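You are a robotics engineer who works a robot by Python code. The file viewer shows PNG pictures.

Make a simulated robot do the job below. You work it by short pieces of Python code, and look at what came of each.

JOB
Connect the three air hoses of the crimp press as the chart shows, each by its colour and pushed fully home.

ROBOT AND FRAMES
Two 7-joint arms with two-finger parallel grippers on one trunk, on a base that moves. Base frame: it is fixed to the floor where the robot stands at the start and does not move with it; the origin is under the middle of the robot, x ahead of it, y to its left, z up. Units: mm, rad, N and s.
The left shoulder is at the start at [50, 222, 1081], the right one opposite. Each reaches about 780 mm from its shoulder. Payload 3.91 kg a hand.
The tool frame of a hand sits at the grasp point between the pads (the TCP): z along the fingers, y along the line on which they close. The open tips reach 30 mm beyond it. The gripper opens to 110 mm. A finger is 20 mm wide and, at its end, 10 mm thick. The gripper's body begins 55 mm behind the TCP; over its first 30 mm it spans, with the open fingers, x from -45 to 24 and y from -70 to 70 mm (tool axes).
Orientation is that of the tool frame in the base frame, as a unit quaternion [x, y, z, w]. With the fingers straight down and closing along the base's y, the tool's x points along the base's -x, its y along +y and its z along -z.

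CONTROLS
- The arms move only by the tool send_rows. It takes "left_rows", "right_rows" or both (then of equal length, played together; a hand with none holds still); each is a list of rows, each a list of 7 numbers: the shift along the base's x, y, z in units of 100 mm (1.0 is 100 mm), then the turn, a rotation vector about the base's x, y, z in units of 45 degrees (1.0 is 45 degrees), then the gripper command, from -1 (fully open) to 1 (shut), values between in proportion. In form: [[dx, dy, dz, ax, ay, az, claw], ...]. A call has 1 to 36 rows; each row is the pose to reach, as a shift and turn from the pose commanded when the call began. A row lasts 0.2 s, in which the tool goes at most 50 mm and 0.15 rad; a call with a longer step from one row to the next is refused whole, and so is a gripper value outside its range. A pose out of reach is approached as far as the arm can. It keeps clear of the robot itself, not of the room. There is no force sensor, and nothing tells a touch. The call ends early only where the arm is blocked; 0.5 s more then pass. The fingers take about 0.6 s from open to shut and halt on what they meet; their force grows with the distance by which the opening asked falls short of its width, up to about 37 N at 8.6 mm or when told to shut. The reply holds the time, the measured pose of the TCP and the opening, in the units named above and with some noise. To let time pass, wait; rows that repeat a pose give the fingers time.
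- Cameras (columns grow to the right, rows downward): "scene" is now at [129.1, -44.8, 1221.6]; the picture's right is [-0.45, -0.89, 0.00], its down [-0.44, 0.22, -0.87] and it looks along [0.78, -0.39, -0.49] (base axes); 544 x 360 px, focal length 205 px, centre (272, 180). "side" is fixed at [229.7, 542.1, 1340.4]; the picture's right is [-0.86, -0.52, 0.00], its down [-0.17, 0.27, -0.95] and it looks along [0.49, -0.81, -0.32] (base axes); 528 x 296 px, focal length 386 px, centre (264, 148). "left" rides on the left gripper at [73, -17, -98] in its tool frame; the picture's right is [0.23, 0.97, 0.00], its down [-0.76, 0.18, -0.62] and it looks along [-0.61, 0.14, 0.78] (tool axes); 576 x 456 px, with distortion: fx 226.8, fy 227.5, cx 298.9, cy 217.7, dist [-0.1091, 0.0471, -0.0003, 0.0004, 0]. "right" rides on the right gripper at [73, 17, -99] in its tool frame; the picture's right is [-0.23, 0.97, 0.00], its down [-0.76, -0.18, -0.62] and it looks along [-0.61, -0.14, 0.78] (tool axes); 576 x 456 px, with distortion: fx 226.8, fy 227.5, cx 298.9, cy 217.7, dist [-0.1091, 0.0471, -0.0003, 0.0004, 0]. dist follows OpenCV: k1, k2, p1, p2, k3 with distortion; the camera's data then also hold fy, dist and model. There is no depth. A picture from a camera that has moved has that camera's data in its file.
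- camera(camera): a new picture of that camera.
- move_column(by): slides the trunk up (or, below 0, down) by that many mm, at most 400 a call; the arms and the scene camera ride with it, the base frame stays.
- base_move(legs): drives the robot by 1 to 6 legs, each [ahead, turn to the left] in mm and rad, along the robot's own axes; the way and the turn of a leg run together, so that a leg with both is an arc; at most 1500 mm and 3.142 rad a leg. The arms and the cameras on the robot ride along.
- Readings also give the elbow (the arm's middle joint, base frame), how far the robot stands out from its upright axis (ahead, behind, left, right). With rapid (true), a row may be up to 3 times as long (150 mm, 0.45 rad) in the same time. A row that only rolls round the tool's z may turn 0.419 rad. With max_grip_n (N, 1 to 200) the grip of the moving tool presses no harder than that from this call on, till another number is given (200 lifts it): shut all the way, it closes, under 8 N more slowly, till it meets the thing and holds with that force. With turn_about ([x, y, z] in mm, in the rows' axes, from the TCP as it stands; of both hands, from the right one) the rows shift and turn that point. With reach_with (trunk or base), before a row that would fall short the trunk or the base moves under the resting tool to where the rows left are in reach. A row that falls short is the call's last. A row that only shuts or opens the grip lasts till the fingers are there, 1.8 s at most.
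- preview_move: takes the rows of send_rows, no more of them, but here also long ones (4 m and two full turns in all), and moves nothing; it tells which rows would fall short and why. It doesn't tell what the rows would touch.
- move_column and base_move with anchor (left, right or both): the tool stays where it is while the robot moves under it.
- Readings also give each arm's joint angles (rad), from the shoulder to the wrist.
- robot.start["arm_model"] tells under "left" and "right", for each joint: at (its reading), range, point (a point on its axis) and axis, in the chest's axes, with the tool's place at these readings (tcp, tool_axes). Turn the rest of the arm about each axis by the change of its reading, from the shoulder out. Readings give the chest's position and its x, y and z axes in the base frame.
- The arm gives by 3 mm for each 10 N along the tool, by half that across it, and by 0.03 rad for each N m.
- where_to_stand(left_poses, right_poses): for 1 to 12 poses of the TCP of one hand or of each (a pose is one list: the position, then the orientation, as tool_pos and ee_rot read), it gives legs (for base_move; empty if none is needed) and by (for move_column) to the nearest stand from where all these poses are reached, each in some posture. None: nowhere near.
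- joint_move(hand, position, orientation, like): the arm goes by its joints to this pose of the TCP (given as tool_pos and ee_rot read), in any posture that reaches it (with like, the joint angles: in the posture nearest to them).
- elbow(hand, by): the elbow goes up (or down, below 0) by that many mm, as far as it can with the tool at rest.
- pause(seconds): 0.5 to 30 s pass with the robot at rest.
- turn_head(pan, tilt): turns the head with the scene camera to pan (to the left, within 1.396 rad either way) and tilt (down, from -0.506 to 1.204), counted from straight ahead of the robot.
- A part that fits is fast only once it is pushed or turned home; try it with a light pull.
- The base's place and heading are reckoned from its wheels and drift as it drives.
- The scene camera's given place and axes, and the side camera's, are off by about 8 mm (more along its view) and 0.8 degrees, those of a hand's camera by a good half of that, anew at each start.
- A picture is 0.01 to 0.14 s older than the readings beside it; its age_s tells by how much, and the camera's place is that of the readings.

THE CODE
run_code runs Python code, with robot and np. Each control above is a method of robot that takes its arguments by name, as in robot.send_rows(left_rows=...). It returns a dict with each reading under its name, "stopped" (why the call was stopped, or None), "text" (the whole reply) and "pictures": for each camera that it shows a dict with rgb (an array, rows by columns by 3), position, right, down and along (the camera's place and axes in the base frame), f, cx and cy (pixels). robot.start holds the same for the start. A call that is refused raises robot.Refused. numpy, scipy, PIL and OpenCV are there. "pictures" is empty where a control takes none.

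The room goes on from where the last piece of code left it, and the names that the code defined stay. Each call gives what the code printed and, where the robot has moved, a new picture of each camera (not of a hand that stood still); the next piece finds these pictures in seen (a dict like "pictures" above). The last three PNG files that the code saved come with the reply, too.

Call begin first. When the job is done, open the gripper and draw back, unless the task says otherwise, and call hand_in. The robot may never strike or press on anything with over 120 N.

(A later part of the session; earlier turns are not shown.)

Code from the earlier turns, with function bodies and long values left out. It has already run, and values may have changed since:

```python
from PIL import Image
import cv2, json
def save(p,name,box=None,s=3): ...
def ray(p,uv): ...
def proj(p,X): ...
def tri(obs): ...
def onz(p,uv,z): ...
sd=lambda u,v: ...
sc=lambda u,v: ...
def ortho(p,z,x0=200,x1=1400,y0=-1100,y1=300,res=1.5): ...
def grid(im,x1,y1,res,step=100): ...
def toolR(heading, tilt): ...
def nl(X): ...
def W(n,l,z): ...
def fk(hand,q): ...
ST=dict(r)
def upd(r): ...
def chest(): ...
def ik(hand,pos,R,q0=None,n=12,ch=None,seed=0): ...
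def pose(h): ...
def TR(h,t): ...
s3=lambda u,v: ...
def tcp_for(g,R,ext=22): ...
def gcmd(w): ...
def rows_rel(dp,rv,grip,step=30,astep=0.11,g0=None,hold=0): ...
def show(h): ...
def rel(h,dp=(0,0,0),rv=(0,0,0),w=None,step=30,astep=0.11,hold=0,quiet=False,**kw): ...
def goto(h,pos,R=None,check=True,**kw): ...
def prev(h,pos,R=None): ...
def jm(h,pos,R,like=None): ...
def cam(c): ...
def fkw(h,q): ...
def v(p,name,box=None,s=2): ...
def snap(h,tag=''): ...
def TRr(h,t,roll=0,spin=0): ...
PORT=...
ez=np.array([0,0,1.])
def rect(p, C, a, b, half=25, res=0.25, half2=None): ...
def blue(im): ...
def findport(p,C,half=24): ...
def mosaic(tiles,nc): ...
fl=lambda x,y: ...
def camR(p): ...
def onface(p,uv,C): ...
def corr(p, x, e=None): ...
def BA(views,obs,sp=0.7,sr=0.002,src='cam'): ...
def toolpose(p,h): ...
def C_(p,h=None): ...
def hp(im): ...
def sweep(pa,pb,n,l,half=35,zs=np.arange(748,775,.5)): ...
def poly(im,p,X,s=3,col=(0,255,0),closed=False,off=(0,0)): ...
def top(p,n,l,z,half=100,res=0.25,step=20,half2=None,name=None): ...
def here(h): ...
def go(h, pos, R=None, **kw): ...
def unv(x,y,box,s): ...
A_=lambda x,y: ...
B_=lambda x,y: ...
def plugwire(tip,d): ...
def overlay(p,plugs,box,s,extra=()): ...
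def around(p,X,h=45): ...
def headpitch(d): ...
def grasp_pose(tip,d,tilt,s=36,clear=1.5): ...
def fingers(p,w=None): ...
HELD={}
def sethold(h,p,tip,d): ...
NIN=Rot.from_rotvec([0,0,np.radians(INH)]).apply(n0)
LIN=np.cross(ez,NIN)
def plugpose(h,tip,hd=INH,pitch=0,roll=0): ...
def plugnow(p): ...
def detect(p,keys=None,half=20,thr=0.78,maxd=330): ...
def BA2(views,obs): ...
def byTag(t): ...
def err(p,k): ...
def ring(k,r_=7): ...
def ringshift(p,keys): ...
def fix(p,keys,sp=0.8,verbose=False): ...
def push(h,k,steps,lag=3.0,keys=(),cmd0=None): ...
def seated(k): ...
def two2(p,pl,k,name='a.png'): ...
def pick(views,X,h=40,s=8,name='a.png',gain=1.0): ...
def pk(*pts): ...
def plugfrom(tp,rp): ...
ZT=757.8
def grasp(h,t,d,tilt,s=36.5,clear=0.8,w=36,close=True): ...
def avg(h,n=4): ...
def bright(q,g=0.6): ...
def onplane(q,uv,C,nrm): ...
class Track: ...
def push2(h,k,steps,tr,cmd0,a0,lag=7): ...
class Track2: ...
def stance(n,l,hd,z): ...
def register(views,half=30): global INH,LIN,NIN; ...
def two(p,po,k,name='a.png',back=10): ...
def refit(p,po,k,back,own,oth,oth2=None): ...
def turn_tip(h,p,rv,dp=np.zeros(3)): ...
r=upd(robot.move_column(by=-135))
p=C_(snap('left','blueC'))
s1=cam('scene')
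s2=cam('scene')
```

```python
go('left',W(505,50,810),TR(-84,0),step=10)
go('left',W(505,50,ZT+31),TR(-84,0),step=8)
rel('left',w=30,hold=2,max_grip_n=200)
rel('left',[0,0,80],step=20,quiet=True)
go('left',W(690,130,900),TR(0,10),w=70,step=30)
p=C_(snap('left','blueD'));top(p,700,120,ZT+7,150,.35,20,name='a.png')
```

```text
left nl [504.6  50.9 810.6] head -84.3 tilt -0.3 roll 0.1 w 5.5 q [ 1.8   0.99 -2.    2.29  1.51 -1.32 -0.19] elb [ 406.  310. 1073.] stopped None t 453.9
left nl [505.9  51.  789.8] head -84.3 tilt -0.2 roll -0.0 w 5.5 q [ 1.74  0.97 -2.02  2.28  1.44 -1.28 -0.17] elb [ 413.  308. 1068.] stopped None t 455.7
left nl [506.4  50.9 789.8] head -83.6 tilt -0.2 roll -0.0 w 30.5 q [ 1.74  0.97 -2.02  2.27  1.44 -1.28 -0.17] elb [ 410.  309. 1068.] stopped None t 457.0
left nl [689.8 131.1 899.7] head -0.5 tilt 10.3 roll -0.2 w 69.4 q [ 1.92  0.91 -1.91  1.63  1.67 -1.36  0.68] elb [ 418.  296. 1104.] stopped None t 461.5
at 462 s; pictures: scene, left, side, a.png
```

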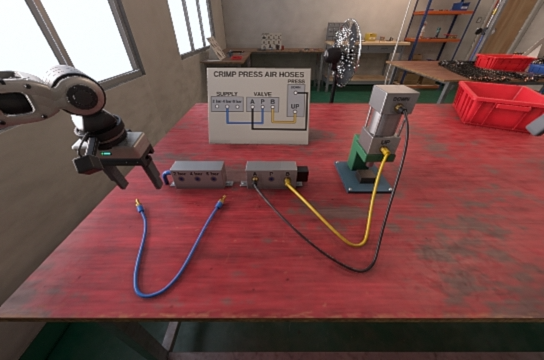

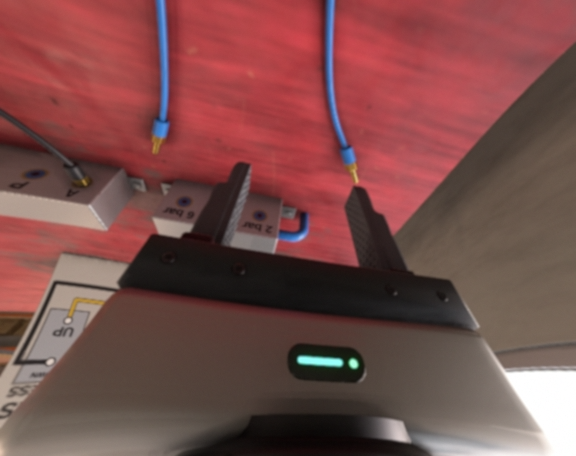

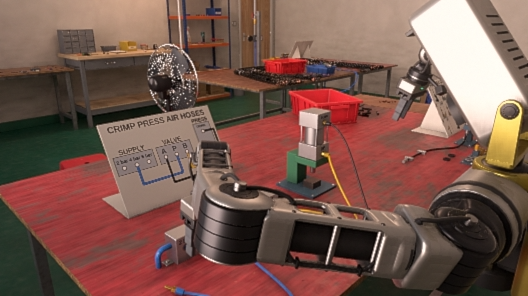

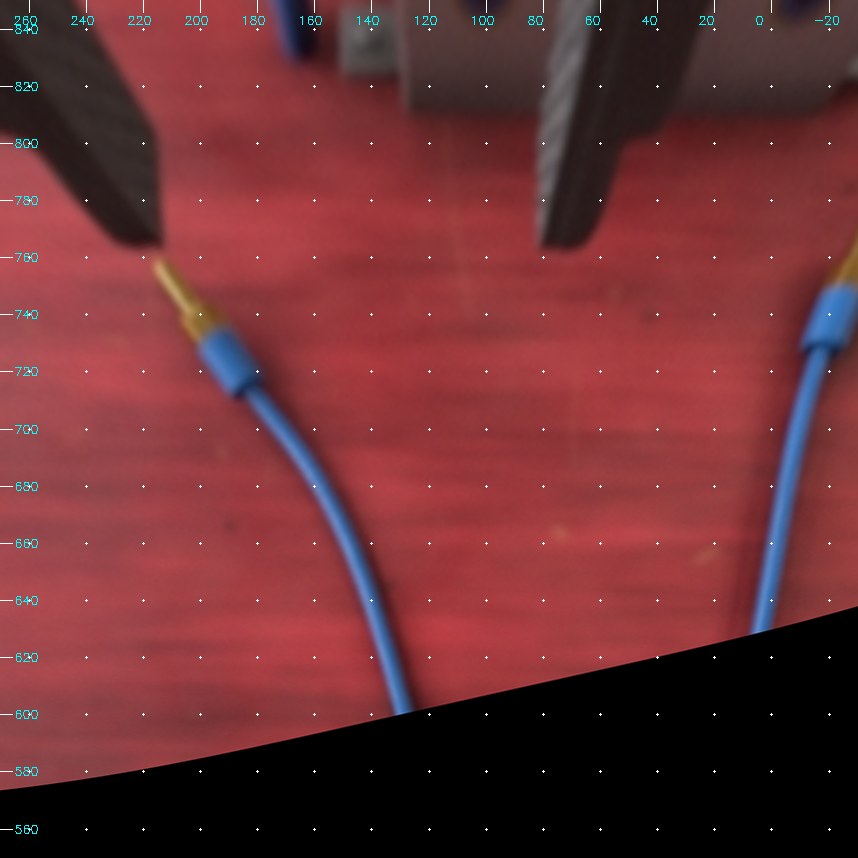

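```python
go('left',W(745,-30,860),TR(-70,5),w=70,step=30);pa=C_(snap('left','b1a'))
go('left',W(735,-20,835),TR(-15,14));pb=C_(snap('left','b1b'))
pick([bright(pa,.8),bright(pb,.8)],W(750,-24,765))
```

```text
left nl [745.  -31.  860.1] head -69.9 tilt 4.8 roll 0.1 w 69.4 q [ 1.69  0.37 -1.78  1.13  1.78 -1.39 -0.48] elb [ 512.  162. 1074.] stopped None t 464.8
left nl [735.2 -19.  834.5] head -15.2 tilt 14.5 roll -0.1 w 69.4 q [ 1.74  0.51 -1.9   1.45  1.59 -1.14  0.68] elb [ 500.  198. 1082.] stopped None t 467.5
at 468 s; pictures: scene, left, side, a.png
```

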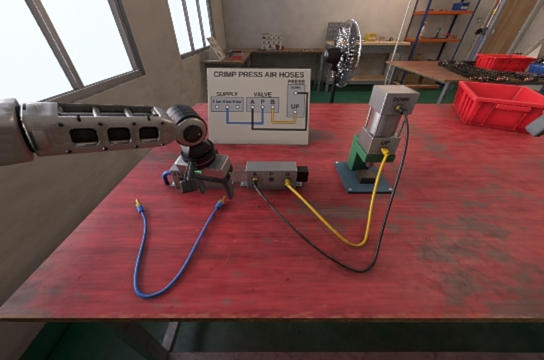

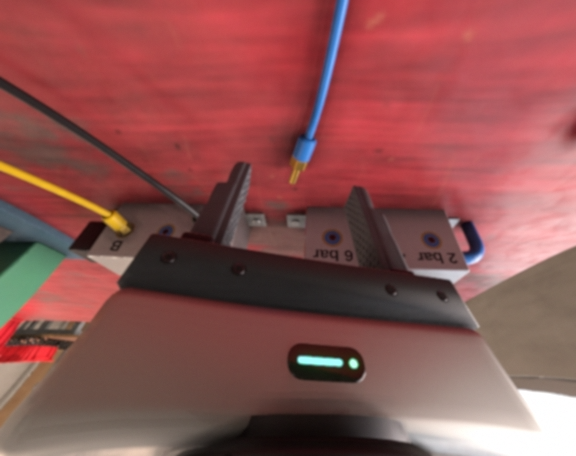

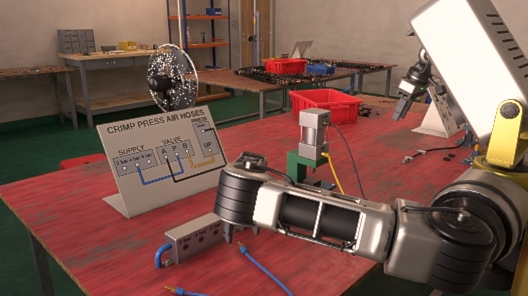

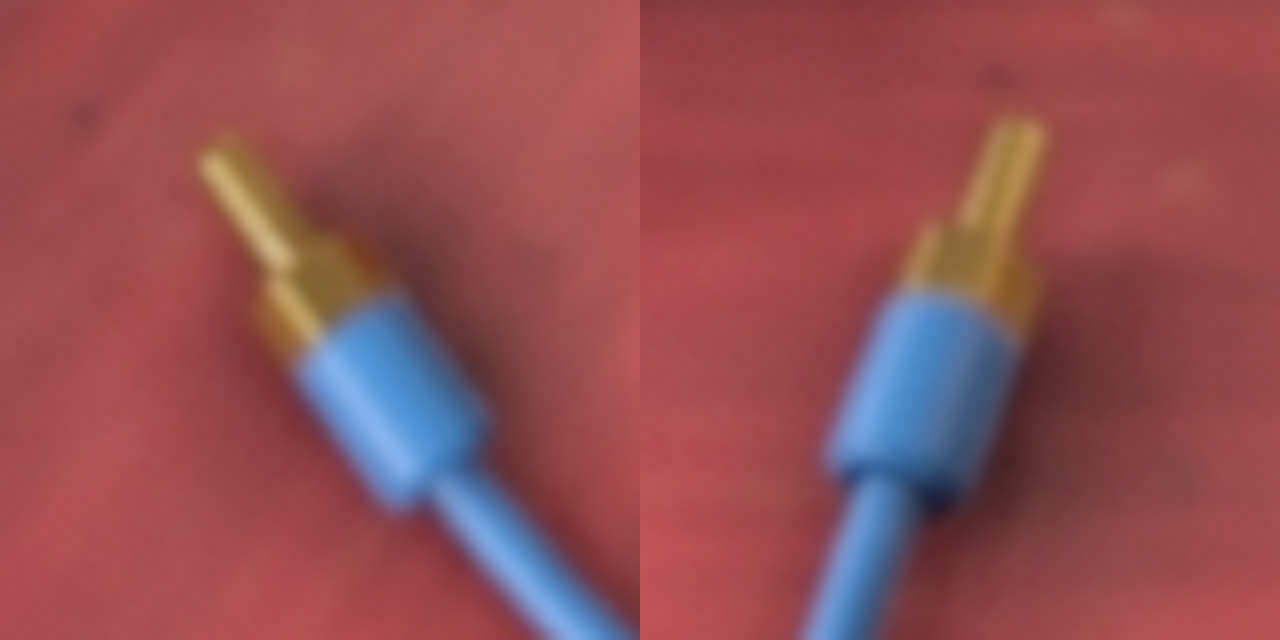

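```python
t5,d5=plugfrom([(217,147),(1020,130)],[(446,470),(893,487)])
print(nl(t5-35*d5))
hd,pt=headpitch(d5)
p=grasp('left',t5,d5,13+max(pt,0)*.6,s=35.5,clear=1.5)
```

```text
[769.321 -31.391 772.986] [0.358 0.358]
[728.297 -16.923 767.055] [0.218 0.218]
len 43.903711801019035 (np.float64(-19.425610678680584), np.float64(7.764503373646912))
[736.617 -19.857 768.258]
heading -19.4 pitch 7.8 ext 23.9
left nl [728.8 -18.5 813.1] head -19.7 tilt 17.6 roll -0.0 w 35.4 q [ 1.7   0.55 -1.92  1.52  1.5  -1.05  0.66] elb [ 490.  212. 1072.] stopped None t 468.7
left nl [728.7 -16.7 791.2] head -19.4 tilt 17.5 roll -0.0 w 35.4 q [ 1.67  0.54 -1.95  1.5   1.48 -1.    0.68] elb [ 493.  209. 1063.] stopped None t 469.8
pos err [1.038 1.53  0.352] [0.064 0.07  0.236]
left nl [728.4 -16.9 791.2] head -19.2 tilt 17.6 roll 0.1 w 13.3 q [ 1.67  0.54 -1.95  1.5   1.48 -1.    0.68] elb [ 493.  209. 1063.] stopped None t 472.0
in tool [-34.634  -1.69   30.239] [-0.985 -0.004  0.172]
rel tilt 9.878803268054348
at 473 s; pictures: scene, left, side, a.png
```

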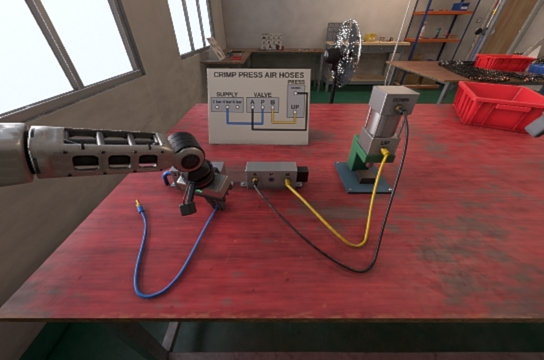

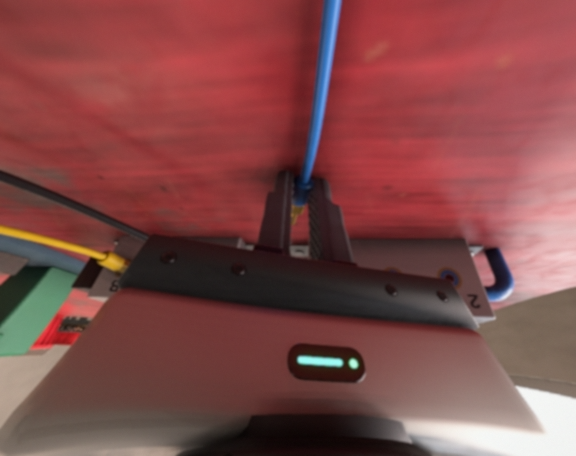

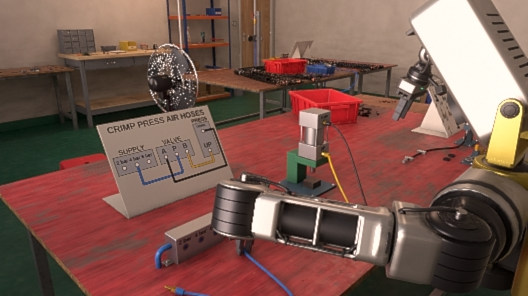

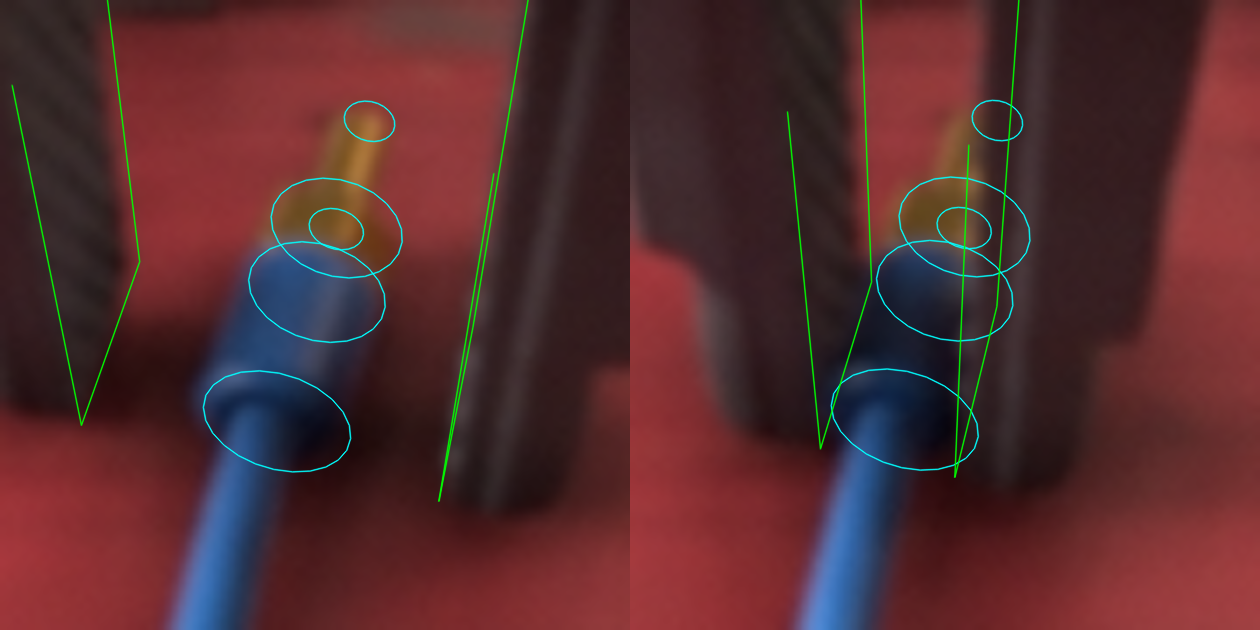

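```python
rel('left',[0,0,40],step=12,quiet=True)
PORT['tmp']=PORT['A']+50*LIN+25*ez
go('left',*plugpose('left',PORT['tmp']-22*NIN),step=15,astep=.08)
go('right',W(600,-330,1080),TR(15,22),w=90,step=30)
go('right',W(720,-260,960),TR(42,30),step=25)
go('right',W(735,-250,890),TR(45,32),step=20)
upd(robot.pause(seconds=.5))
pl=fix(avg('left'),['6','P','4','2'],verbose=True);err(pl,'tmp')
pr=fix(avg('right'),['P','6','4'],verbose=True)
two(bright(pl,.7),bright(pr,.8),'tmp',back=32)
```

```text
left nl [753.4 -69.1 846.1] head -1.0 tilt 10.0 roll 0.2 w 13.3 q [ 1.72  0.27 -1.88  1.18  1.68 -1.27  0.87] elb [ 520.  132. 1083.] stopped None t 475.4
right nl [ 599.6 -328.7 1078.8] head 15.0 tilt 22.3 roll -0.2 w 89.2 q [ 2.13  0.87 -1.5   1.93 -1.34  1.64 -2.3 ] elb [ 409. -586. 1155.] stopped None t 478.2
right nl [ 720.  -259.   962.6] head 41.7 tilt 29.8 roll -0.1 w 89.2 q [ 1.77  0.69 -1.57  1.64 -1.54  1.18 -2.89] elb [ 469. -544. 1092.] stopped None t 480.2
right nl [ 733.1 -246.7  891.3] head 44.9 tilt 31.9 roll 0.1 w 89.2 q [ 1.65  0.67 -1.65  1.62 -1.62  0.99 -2.94] elb [ 477. -543. 1060.] stopped None t 481.4
fix ['6', 'P', '4', '2'] [ 1.29  -1.068  0.119]
tip-port: along -22.31 left -1.99 up -0.43 | head -1.10 pitch 0.20
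fix ['P'] [-0.123  0.732  0.638]
at 482 s; pictures: scene, right, left, side, a.png
```

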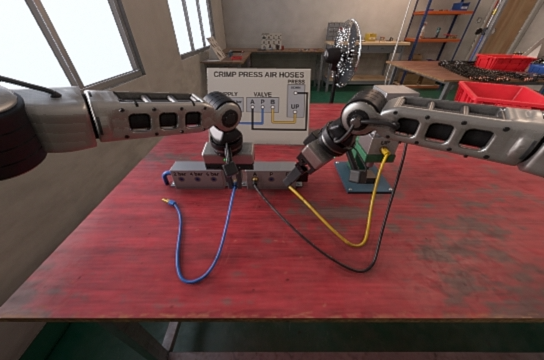

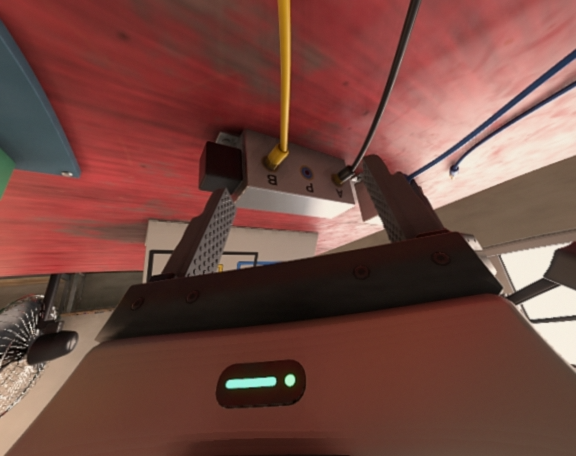

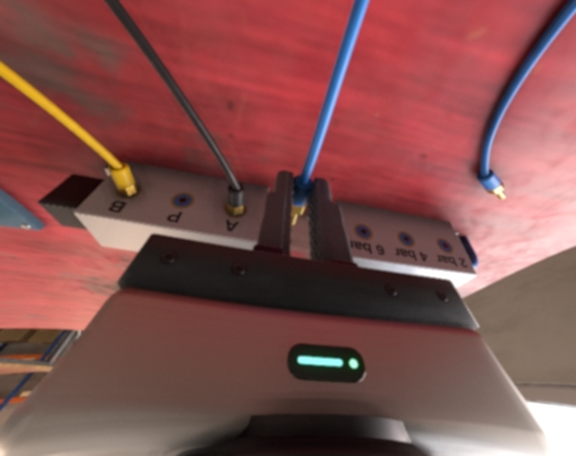

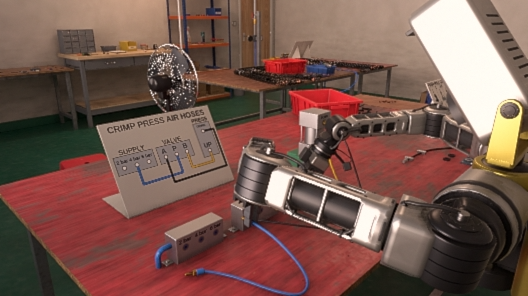

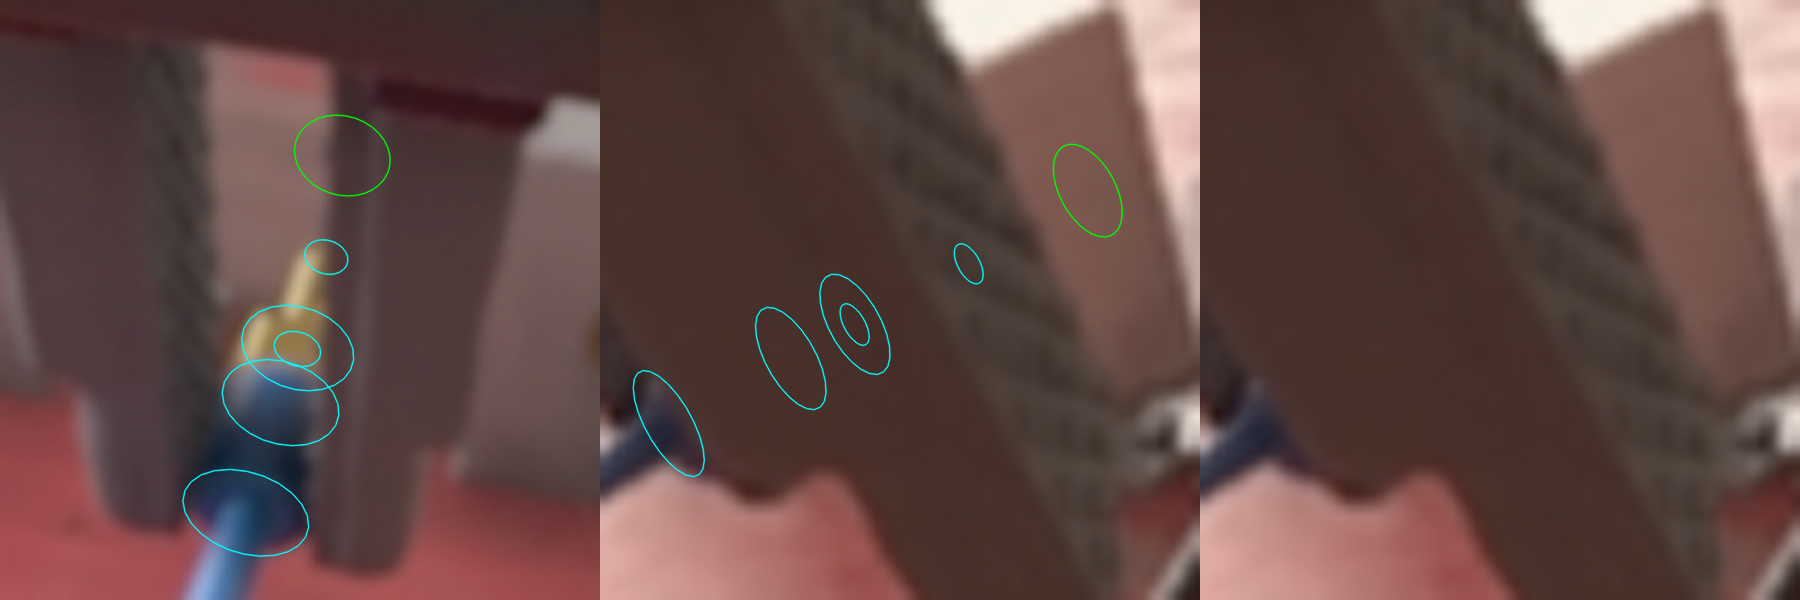

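```python
rel('right',w=14,hold=2)
pl=fix(avg('left'),['6','P','4','2'],verbose=True);err(pl,'tmp')
pr=fix(avg('right'),['P','6','4'],verbose=True)
two(bright(pl,.7),bright(pr,.8),'tmp',back=32)
```

```text
right nl [ 733.3 -246.6  890.9] head 44.7 tilt 32.0 roll 0.1 w 13.8 q [ 1.64  0.67 -1.65  1.62 -1.62  0.99 -2.94] elb [ 477. -543. 1060.] stopped None t 483.0
fix ['6', 'P', '4', '2'] [ 1.263 -1.107  0.101]
tip-port: along -22.33 left -2.04 up -0.44 | head -1.11 pitch 0.20
at 483 s; pictures: scene, right, side, a.png
```

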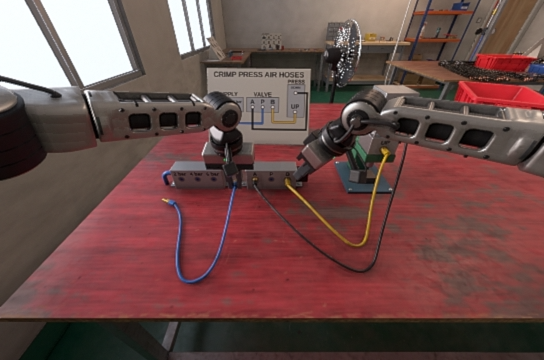

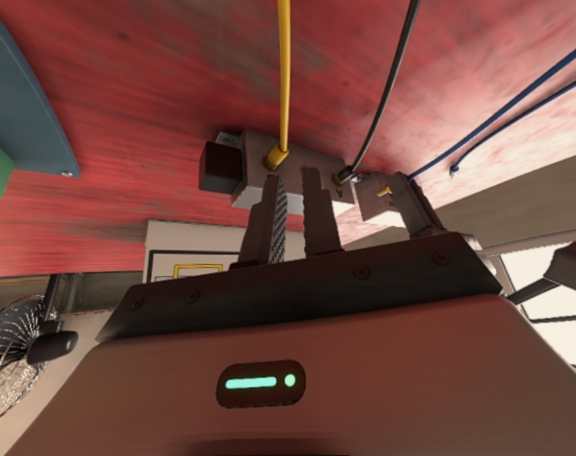

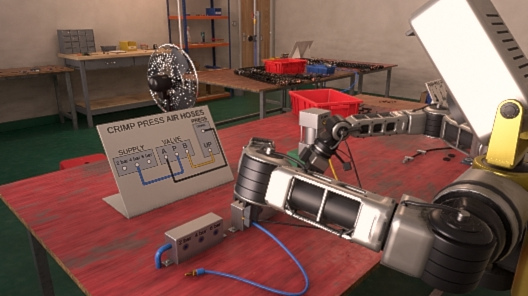

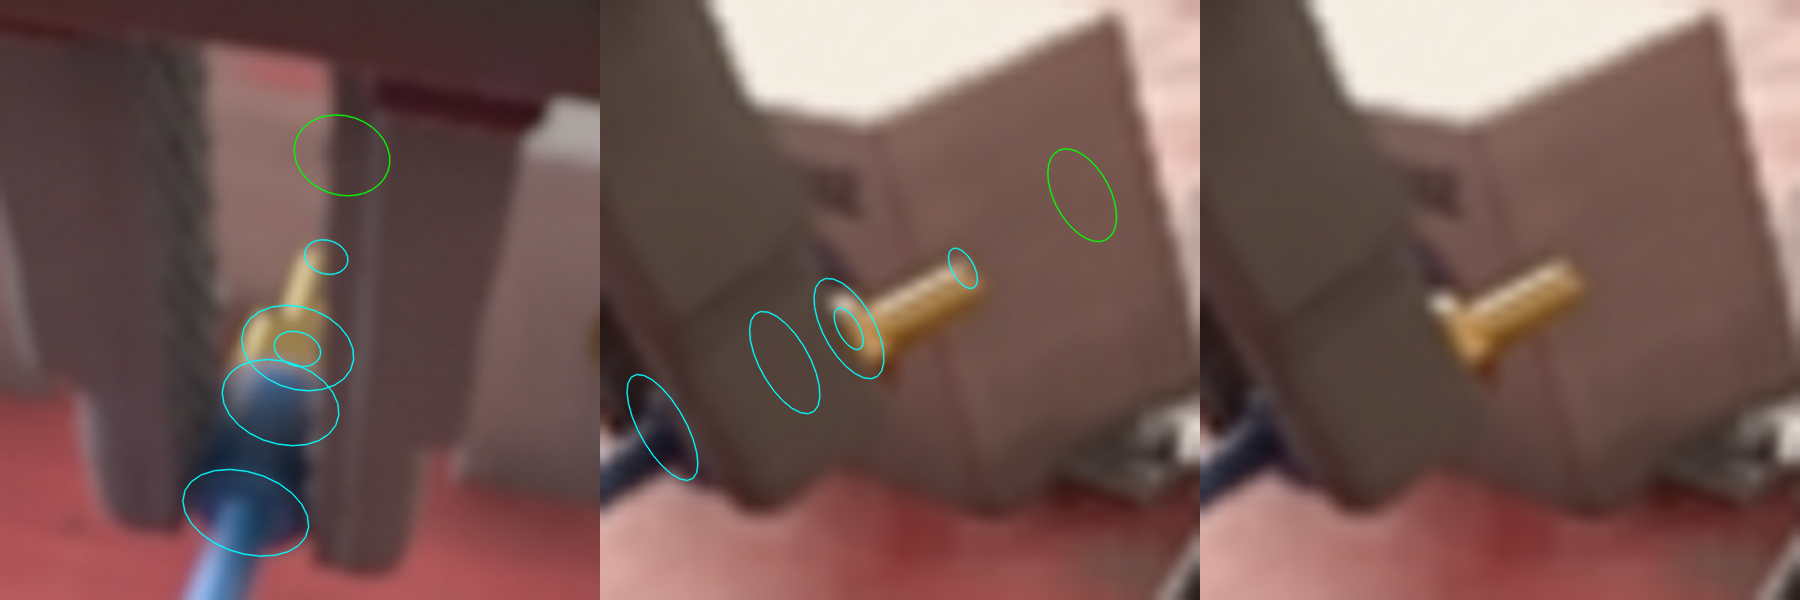

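```python
pr2=dict(pr);pr2['position']=pr['position']+W(-0.12,0.73,0.64)
b1=around(pl,PORT['tmp']-32*NIN,50);b2=around(pr,PORT['tmp']-32*NIN,30)
X,e=tri([(pl,unv(321,262,b1,6)),(pr2,unv(971-600,277,b2,10))]);tt0,dd=HELD['left'];tt=pl['R'].inv().apply(X-pl['T']);print(tt0,tt,e)
HELD['left']=(tt,dd);del PORT['tmp']
go('right',W(715,-305,925),TR(45,30),w=110,step=20)
go('left',*plugpose('left',PORT['P']-12*NIN+30*ez),step=15)
go('left',*plugpose('left',PORT['P']-12*NIN),step=8)
upd(robot.pause(seconds=.5))
pl=fix(avg('left'),['6','4','2'],verbose=True);err(pl,'P')
pr=fix(avg('right'),['P'],verbose=True)
two(bright(pl,.7),bright(pr,.8),'P',back=15)
```

```text
[-34.634   0.     30.239] [-34.94    0.62   31.526] [0.206 0.206]
right nl [ 717.9 -290.1  917.6] head 45.1 tilt 30.6 roll 0.1 w 110.0 q [ 1.69  0.79 -1.61  1.69 -1.54  1.08 -3.02] elb [ 453. -569. 1069.] stopped None t 484.3
left nl [ 762.9 -166.9  853.6] head -0.7 tilt 10.0 roll -0.2 w 13.3 q [ 1.69 -0.06 -1.84  0.82  1.72 -1.33  0.86] elb [ 525.   35. 1074.] stopped None t 486.2
left nl [ 762.4 -168.3  824.2] head -0.6 tilt 9.5 roll 0.1 w 13.3 q [ 1.63 -0.07 -1.86  0.8   1.69 -1.3   0.86] elb [ 526.   31. 1054.] stopped None t 487.5
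fix ['6', '4'] [ 0.889 -0.268 -0.331]
tip-port: along -11.27 left -0.40 up 0.60 | head -0.69 pitch -0.32
fix ['P'] [ 0.521 -0.202  0.369]
at 488 s; pictures: scene, right, left, side, a.png
```

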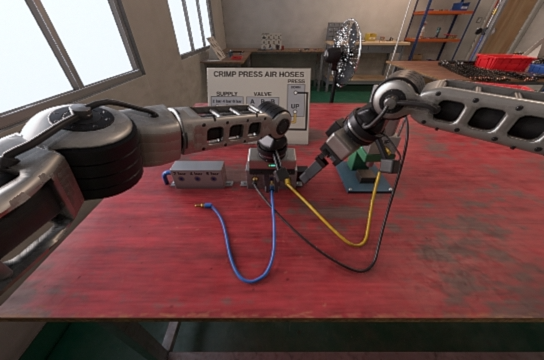

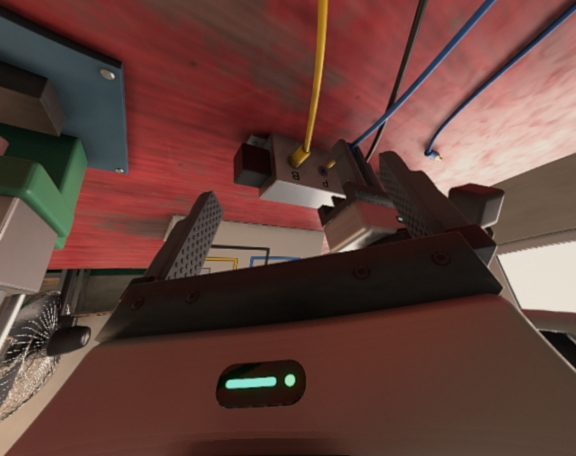

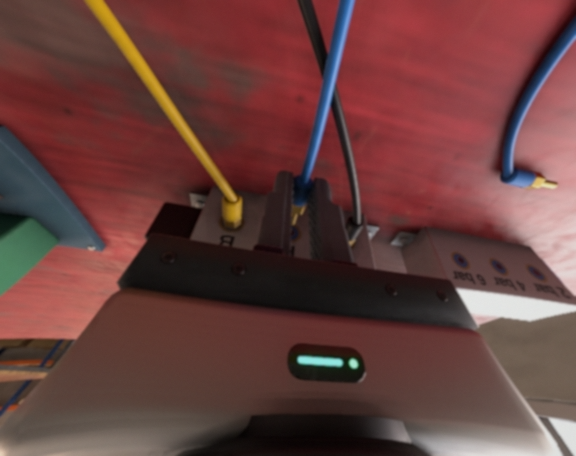

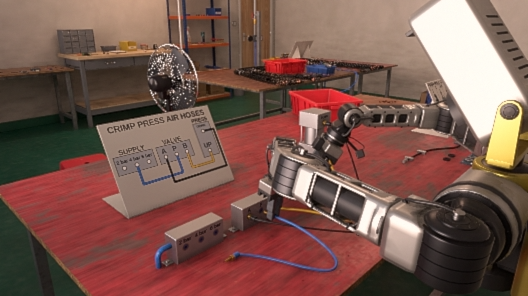

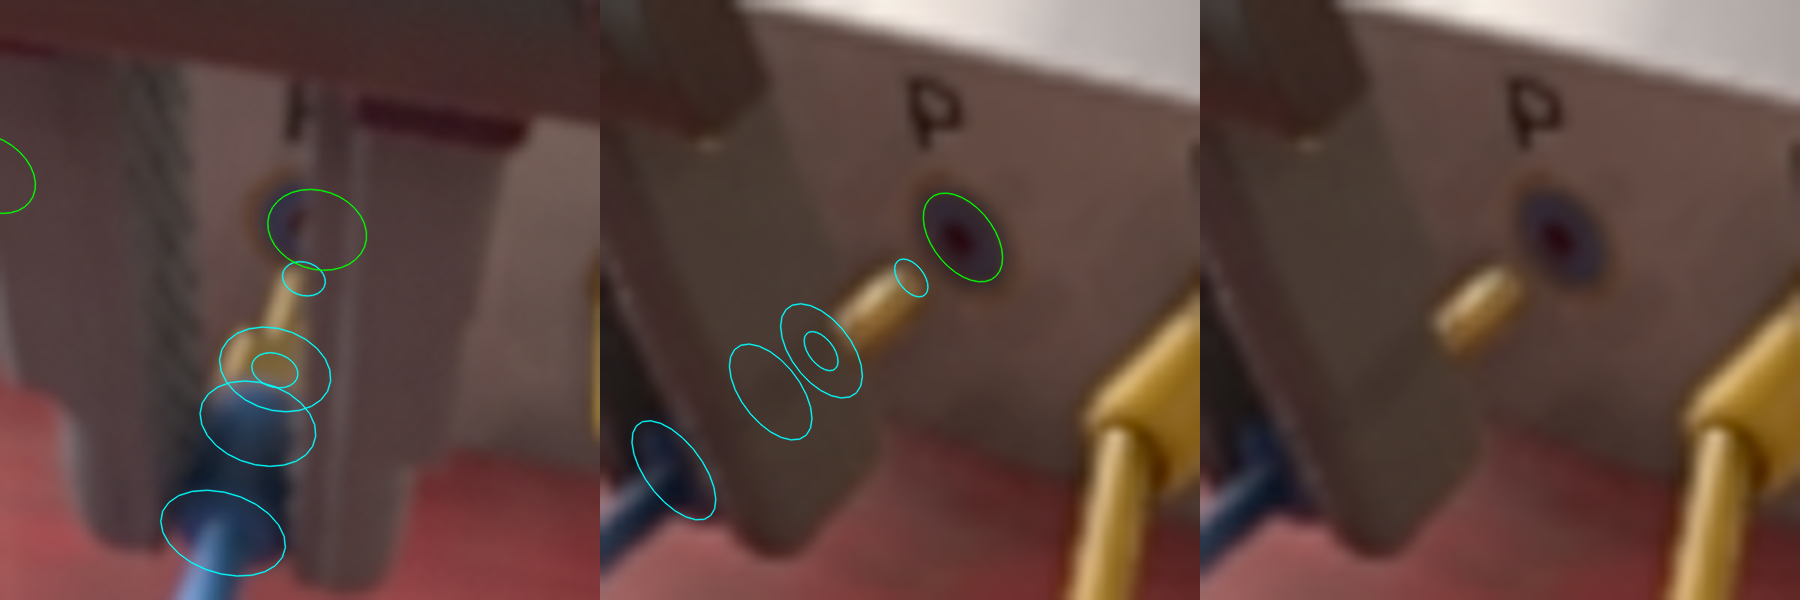

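```python
rel('left',7.5*NIN+1.1*LIN-0.1*ez,step=3,quiet=True,hold=1);upd(robot.pause(seconds=.5))
pl=fix(avg('left'),['6','4','2'],verbose=True);err(pl,'P')
pr=fix(avg('right'),['P'],verbose=True)
two(bright(pl,.7),bright(pr,.8),'P',back=10)
```

```text
fix ['6', '4'] [ 1.394 -0.35   0.07 ]
tip-port: along -3.53 left 0.89 up 0.33 | head -0.69 pitch -0.36
at 490 s; pictures: scene, left, side, a.png
```

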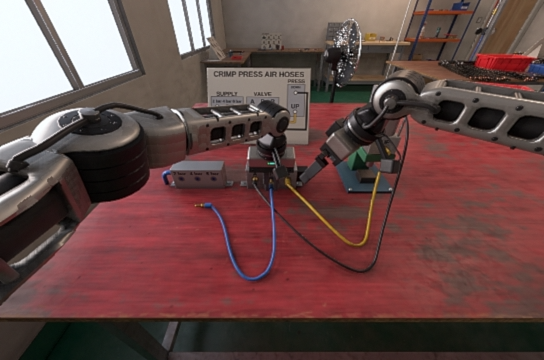

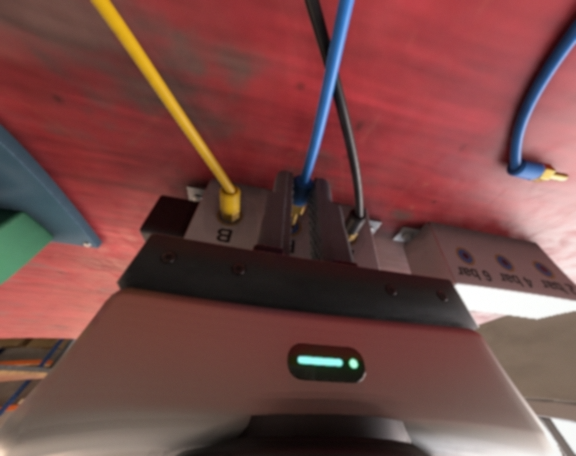

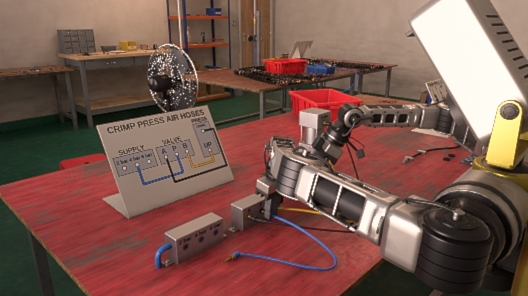

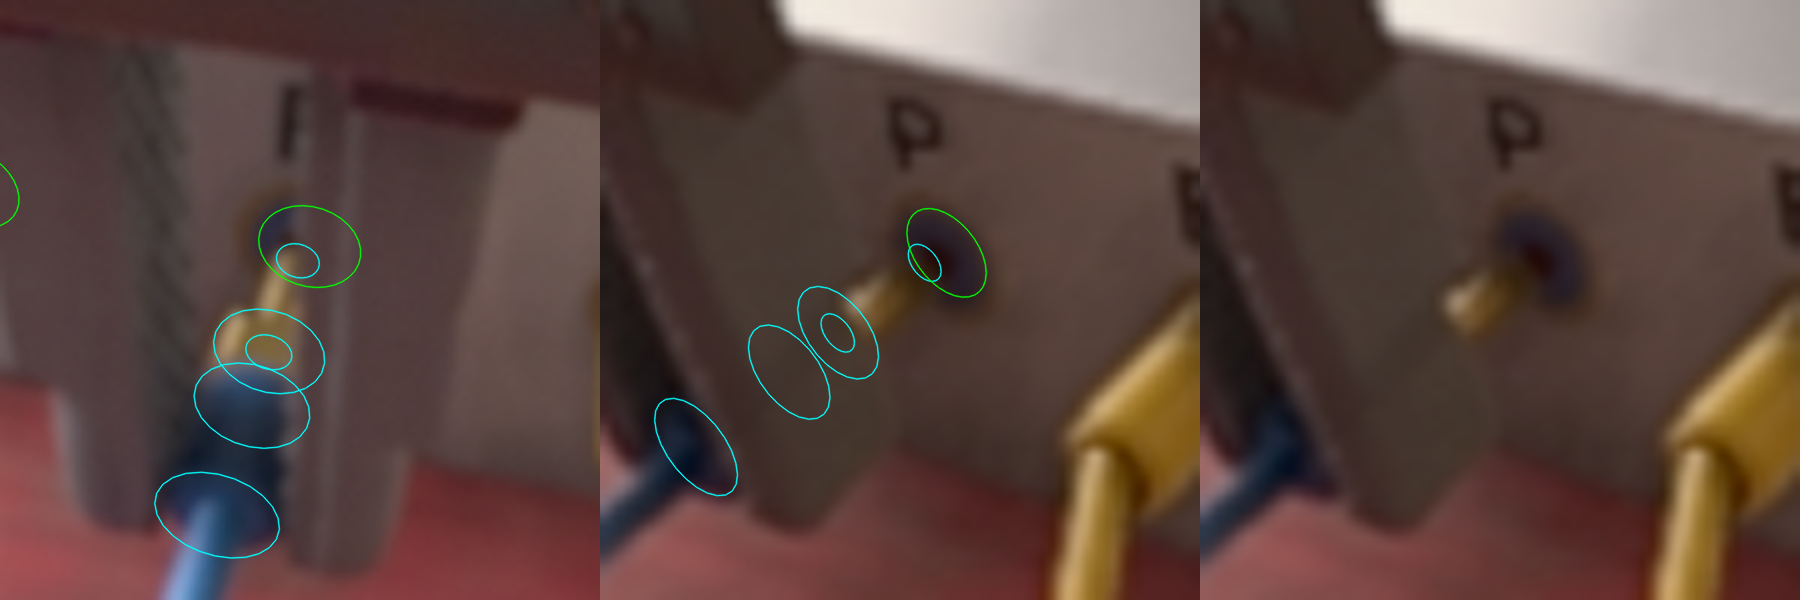

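```python
print(robot.preview_move(left_rows=rows_rel(31*NIN,np.zeros(3),1.0,step=3))['text'])
p0,R0=pose('left')
for a in (21,31):
    print([ (q.round(2)) for q,e,m in ik('left',p0+a*NIN,R0,q0=ST['left_joint angles'],n=1)])
```

```text
every row is in reach
[array([ 1.58, -0.21, -1.83,  0.45,  1.71, -1.33,  0.65])]
[array([ 1.53, -0.35, -1.82,  0.14,  1.72, -1.35,  0.49])]
at 490 s; pictures: scene, side
```

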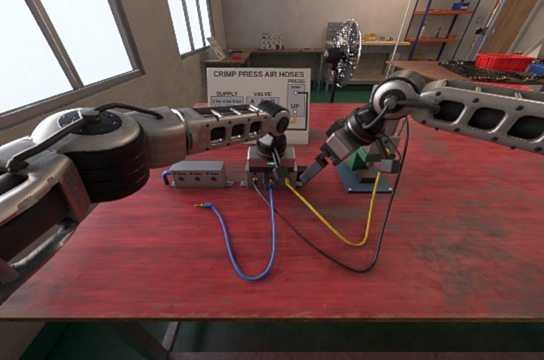

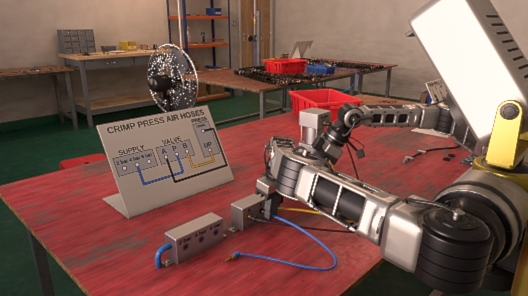

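```python
rel('left',-28*NIN+22*ez,step=8,quiet=True)
rel('right',-18*NIN,step=10,quiet=True)
r=upd(robot.base_move(legs=[[18,0]]));print(r['stopped'],r['robot x, y, heading'],nl(r['chest position']))
upd(robot.pause(seconds=.5))
FREE=['2','4','6','P'];register([avg('left'),avg('right')],16)
go('left',*plugpose('left',PORT['P']-12*NIN),step=6)
upd(robot.pause(seconds=.5))
pl=fix(avg('left'),['6','4','2'],verbose=True);err(pl,'P')
pr=fix(avg('right'),['P'],verbose=True)
two(bright(pl,.7),bright(pr,.8),'P',back=15)
```

```text
None [163.9, -190.4, -0.213] [ 199.372 -150.226 1043.1  ]
3 shift [-0.593  0.782  0.025] rot 0.10462672620808747 rms 0.20757489239954746 ['4', '6', 'P']
Traceback (most recent call last):
  File "code92", line 6, in <module>
    FREE=['2','4','6','P'];register([avg('left'),avg('right')],16)
                           ~~~~~~~~^^^^^^^^^^^^^^^^^^^^^^^^^^^^^^^
  File "code60", line 20, in register
    Image.fromarray(mosaic(tiles,7)).save('a.png')
    ~~~~~~~~~~~~~~~^^^^^^^^^^^^^^^^^
TypeError: Cannot handle this data type: (1, 1, 3), <f4
at 493 s; pictures: scene, left, side
```

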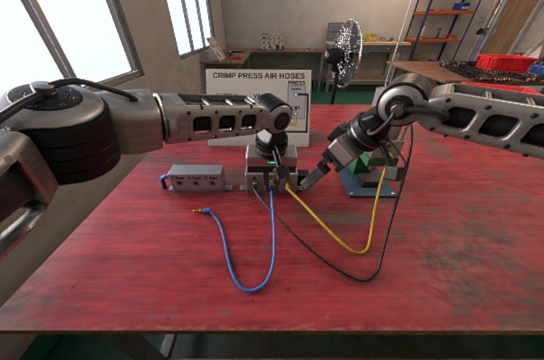

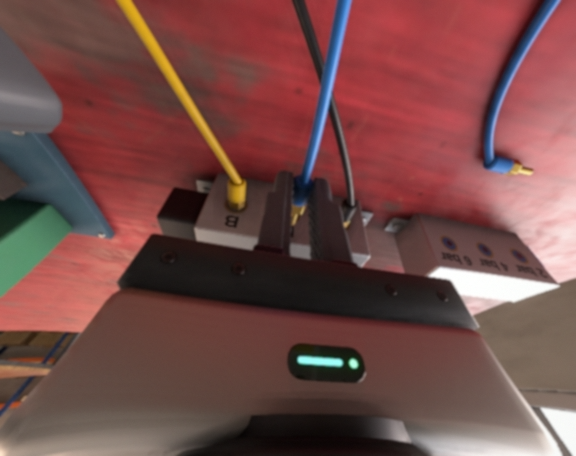

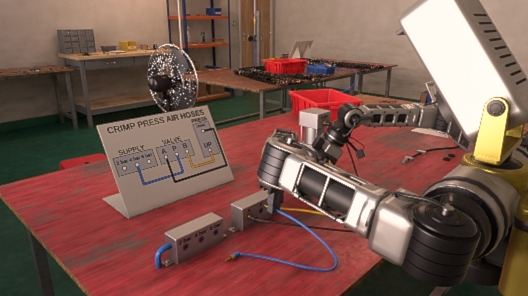

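```python
go('left',*plugpose('left',PORT['P']-9*NIN),step=6)
upd(robot.pause(seconds=.5))
pl=fix(avg('left'),['6','4','2'],verbose=True);err(pl,'P')
pr=fix(avg('right'),['P'],verbose=True)
two(bright(pl,.7),bright(pr,.8),'P',back=12)
```

```text
left nl [ 764.6 -167.6  824.2] head -0.6 tilt 10.0 roll 0.2 w 13.3 q [ 1.66 -0.02 -1.88  0.95  1.68 -1.27  0.95] elb [ 546.   47. 1063.] stopped None t 494.7
fix ['6', '4'] [ 0.673 -0.117 -0.192]
tip-port: along -8.54 left 0.13 up -0.50 | head -0.55 pitch 0.11
fix ['P'] [-0.021  0.321  0.343]
at 495 s; pictures: scene, left, side, a.png
```

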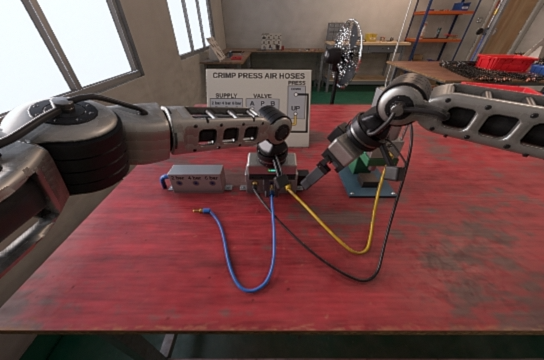

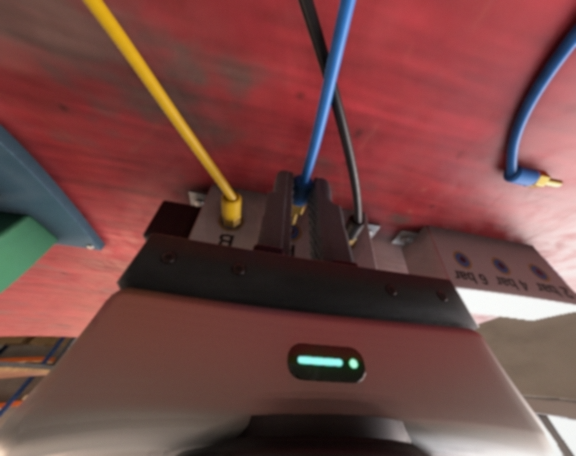

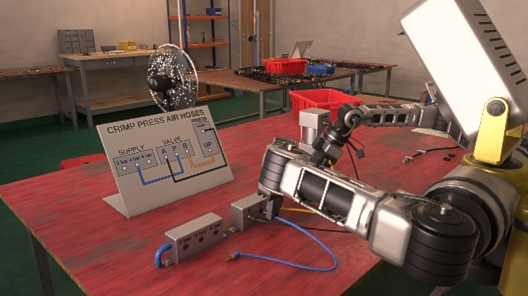

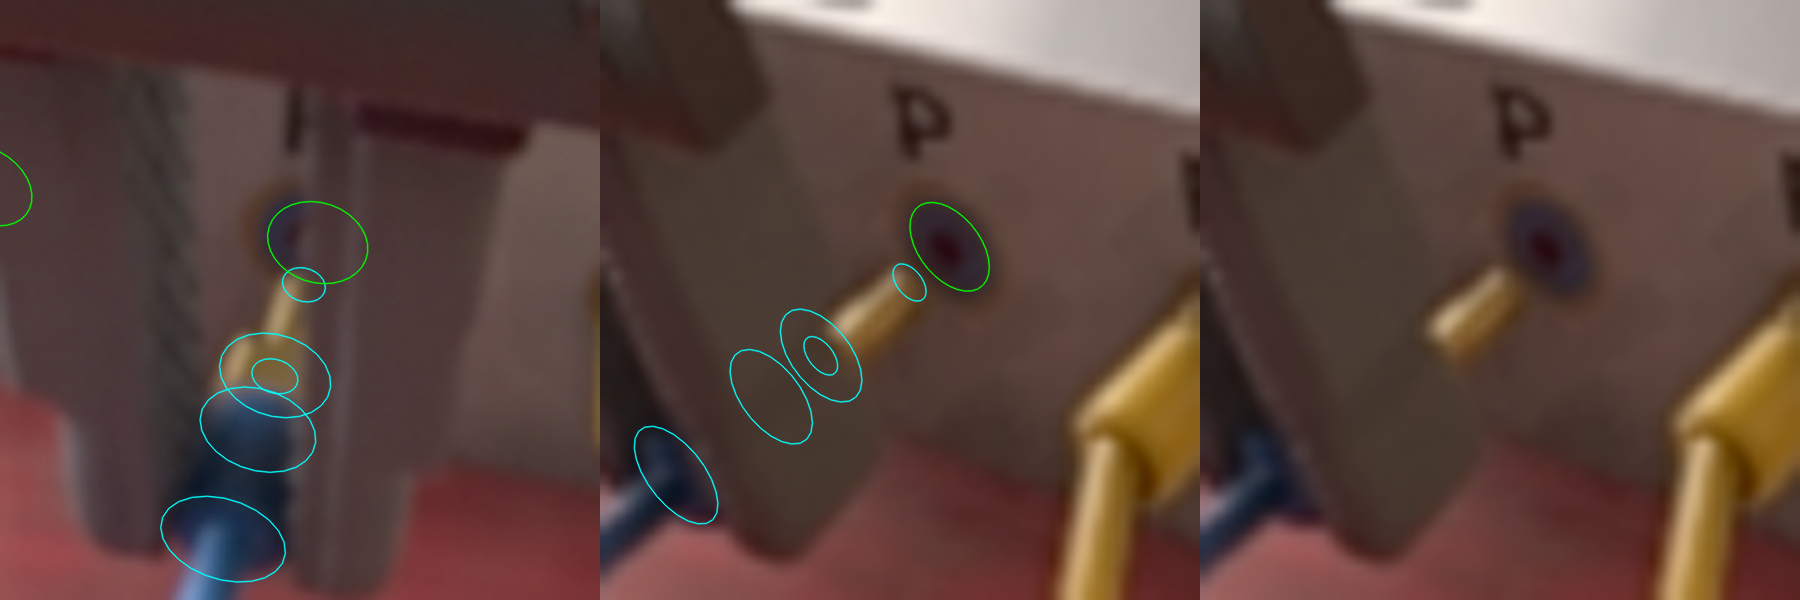

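```python
rel('left',4*NIN+0.7*LIN+0.6*ez,step=3,quiet=True,hold=1)
cmd=push('left','P',[3,3,3,3,3,3,3,3,2,2,2,1.5],lag=8.5,keys=['6','4'],cmd0=-5.0)
pl=avg('left');pr=avg('right');two(bright(pl,.7),bright(pr,.8),'P')
```

```text
tip-port: along -5.57 left 0.64 up 0.57 | head -0.66 pitch 0.09
cmd -2.0 w 13.3 tip-port: along -1.94 left 0.32 up 0.15 | head -0.53 pitch 0.11
cmd 1.0 w 13.3 tip-port: along 1.67 left 0.84 up -0.06 | head -0.61 pitch 0.12
cmd 4.0 w 13.3 tip-port: along 3.55 left 1.29 up 0.35 | head -0.63 pitch 0.18
cmd 7.0 w 13.3 tip-port: along 6.08 left 1.77 up 0.31 | head -0.65 pitch 0.08
cmd 10.0 w 13.3 tip-port: along 8.90 left 1.05 up 0.59 | head -0.45 pitch -0.01
cmd 13.0 w 13.3 tip-port: along 10.97 left 0.49 up 1.21 | head -0.48 pitch -0.19
cmd 16.0 w 13.3 tip-port: along 13.29 left 1.78 up 0.29 | head -0.48 pitch -0.43
cmd 19.0 w 13.3 tip-port: along 13.82 left 0.99 up 0.70 | head -0.39 pitch -0.88
cmd 21.0 w 13.3 tip-port: along 16.85 left 1.75 up 0.21 | head -0.41 pitch -0.51
cmd 23.0 w 13.3 tip-port: along 17.80 left 0.69 up 0.94 | head -0.49 pitch -0.60
cmd 25.0 w 13.3 tip-port: along 18.18 left 1.45 up 0.15 | head -0.53 pitch -0.96
cmd 26.5 w 13.3 tip-port: along 18.17 left 1.38 up 0.10 | head -0.53 pitch -1.09
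at 504 s; pictures: scene, left, side, b.png, a.png
```

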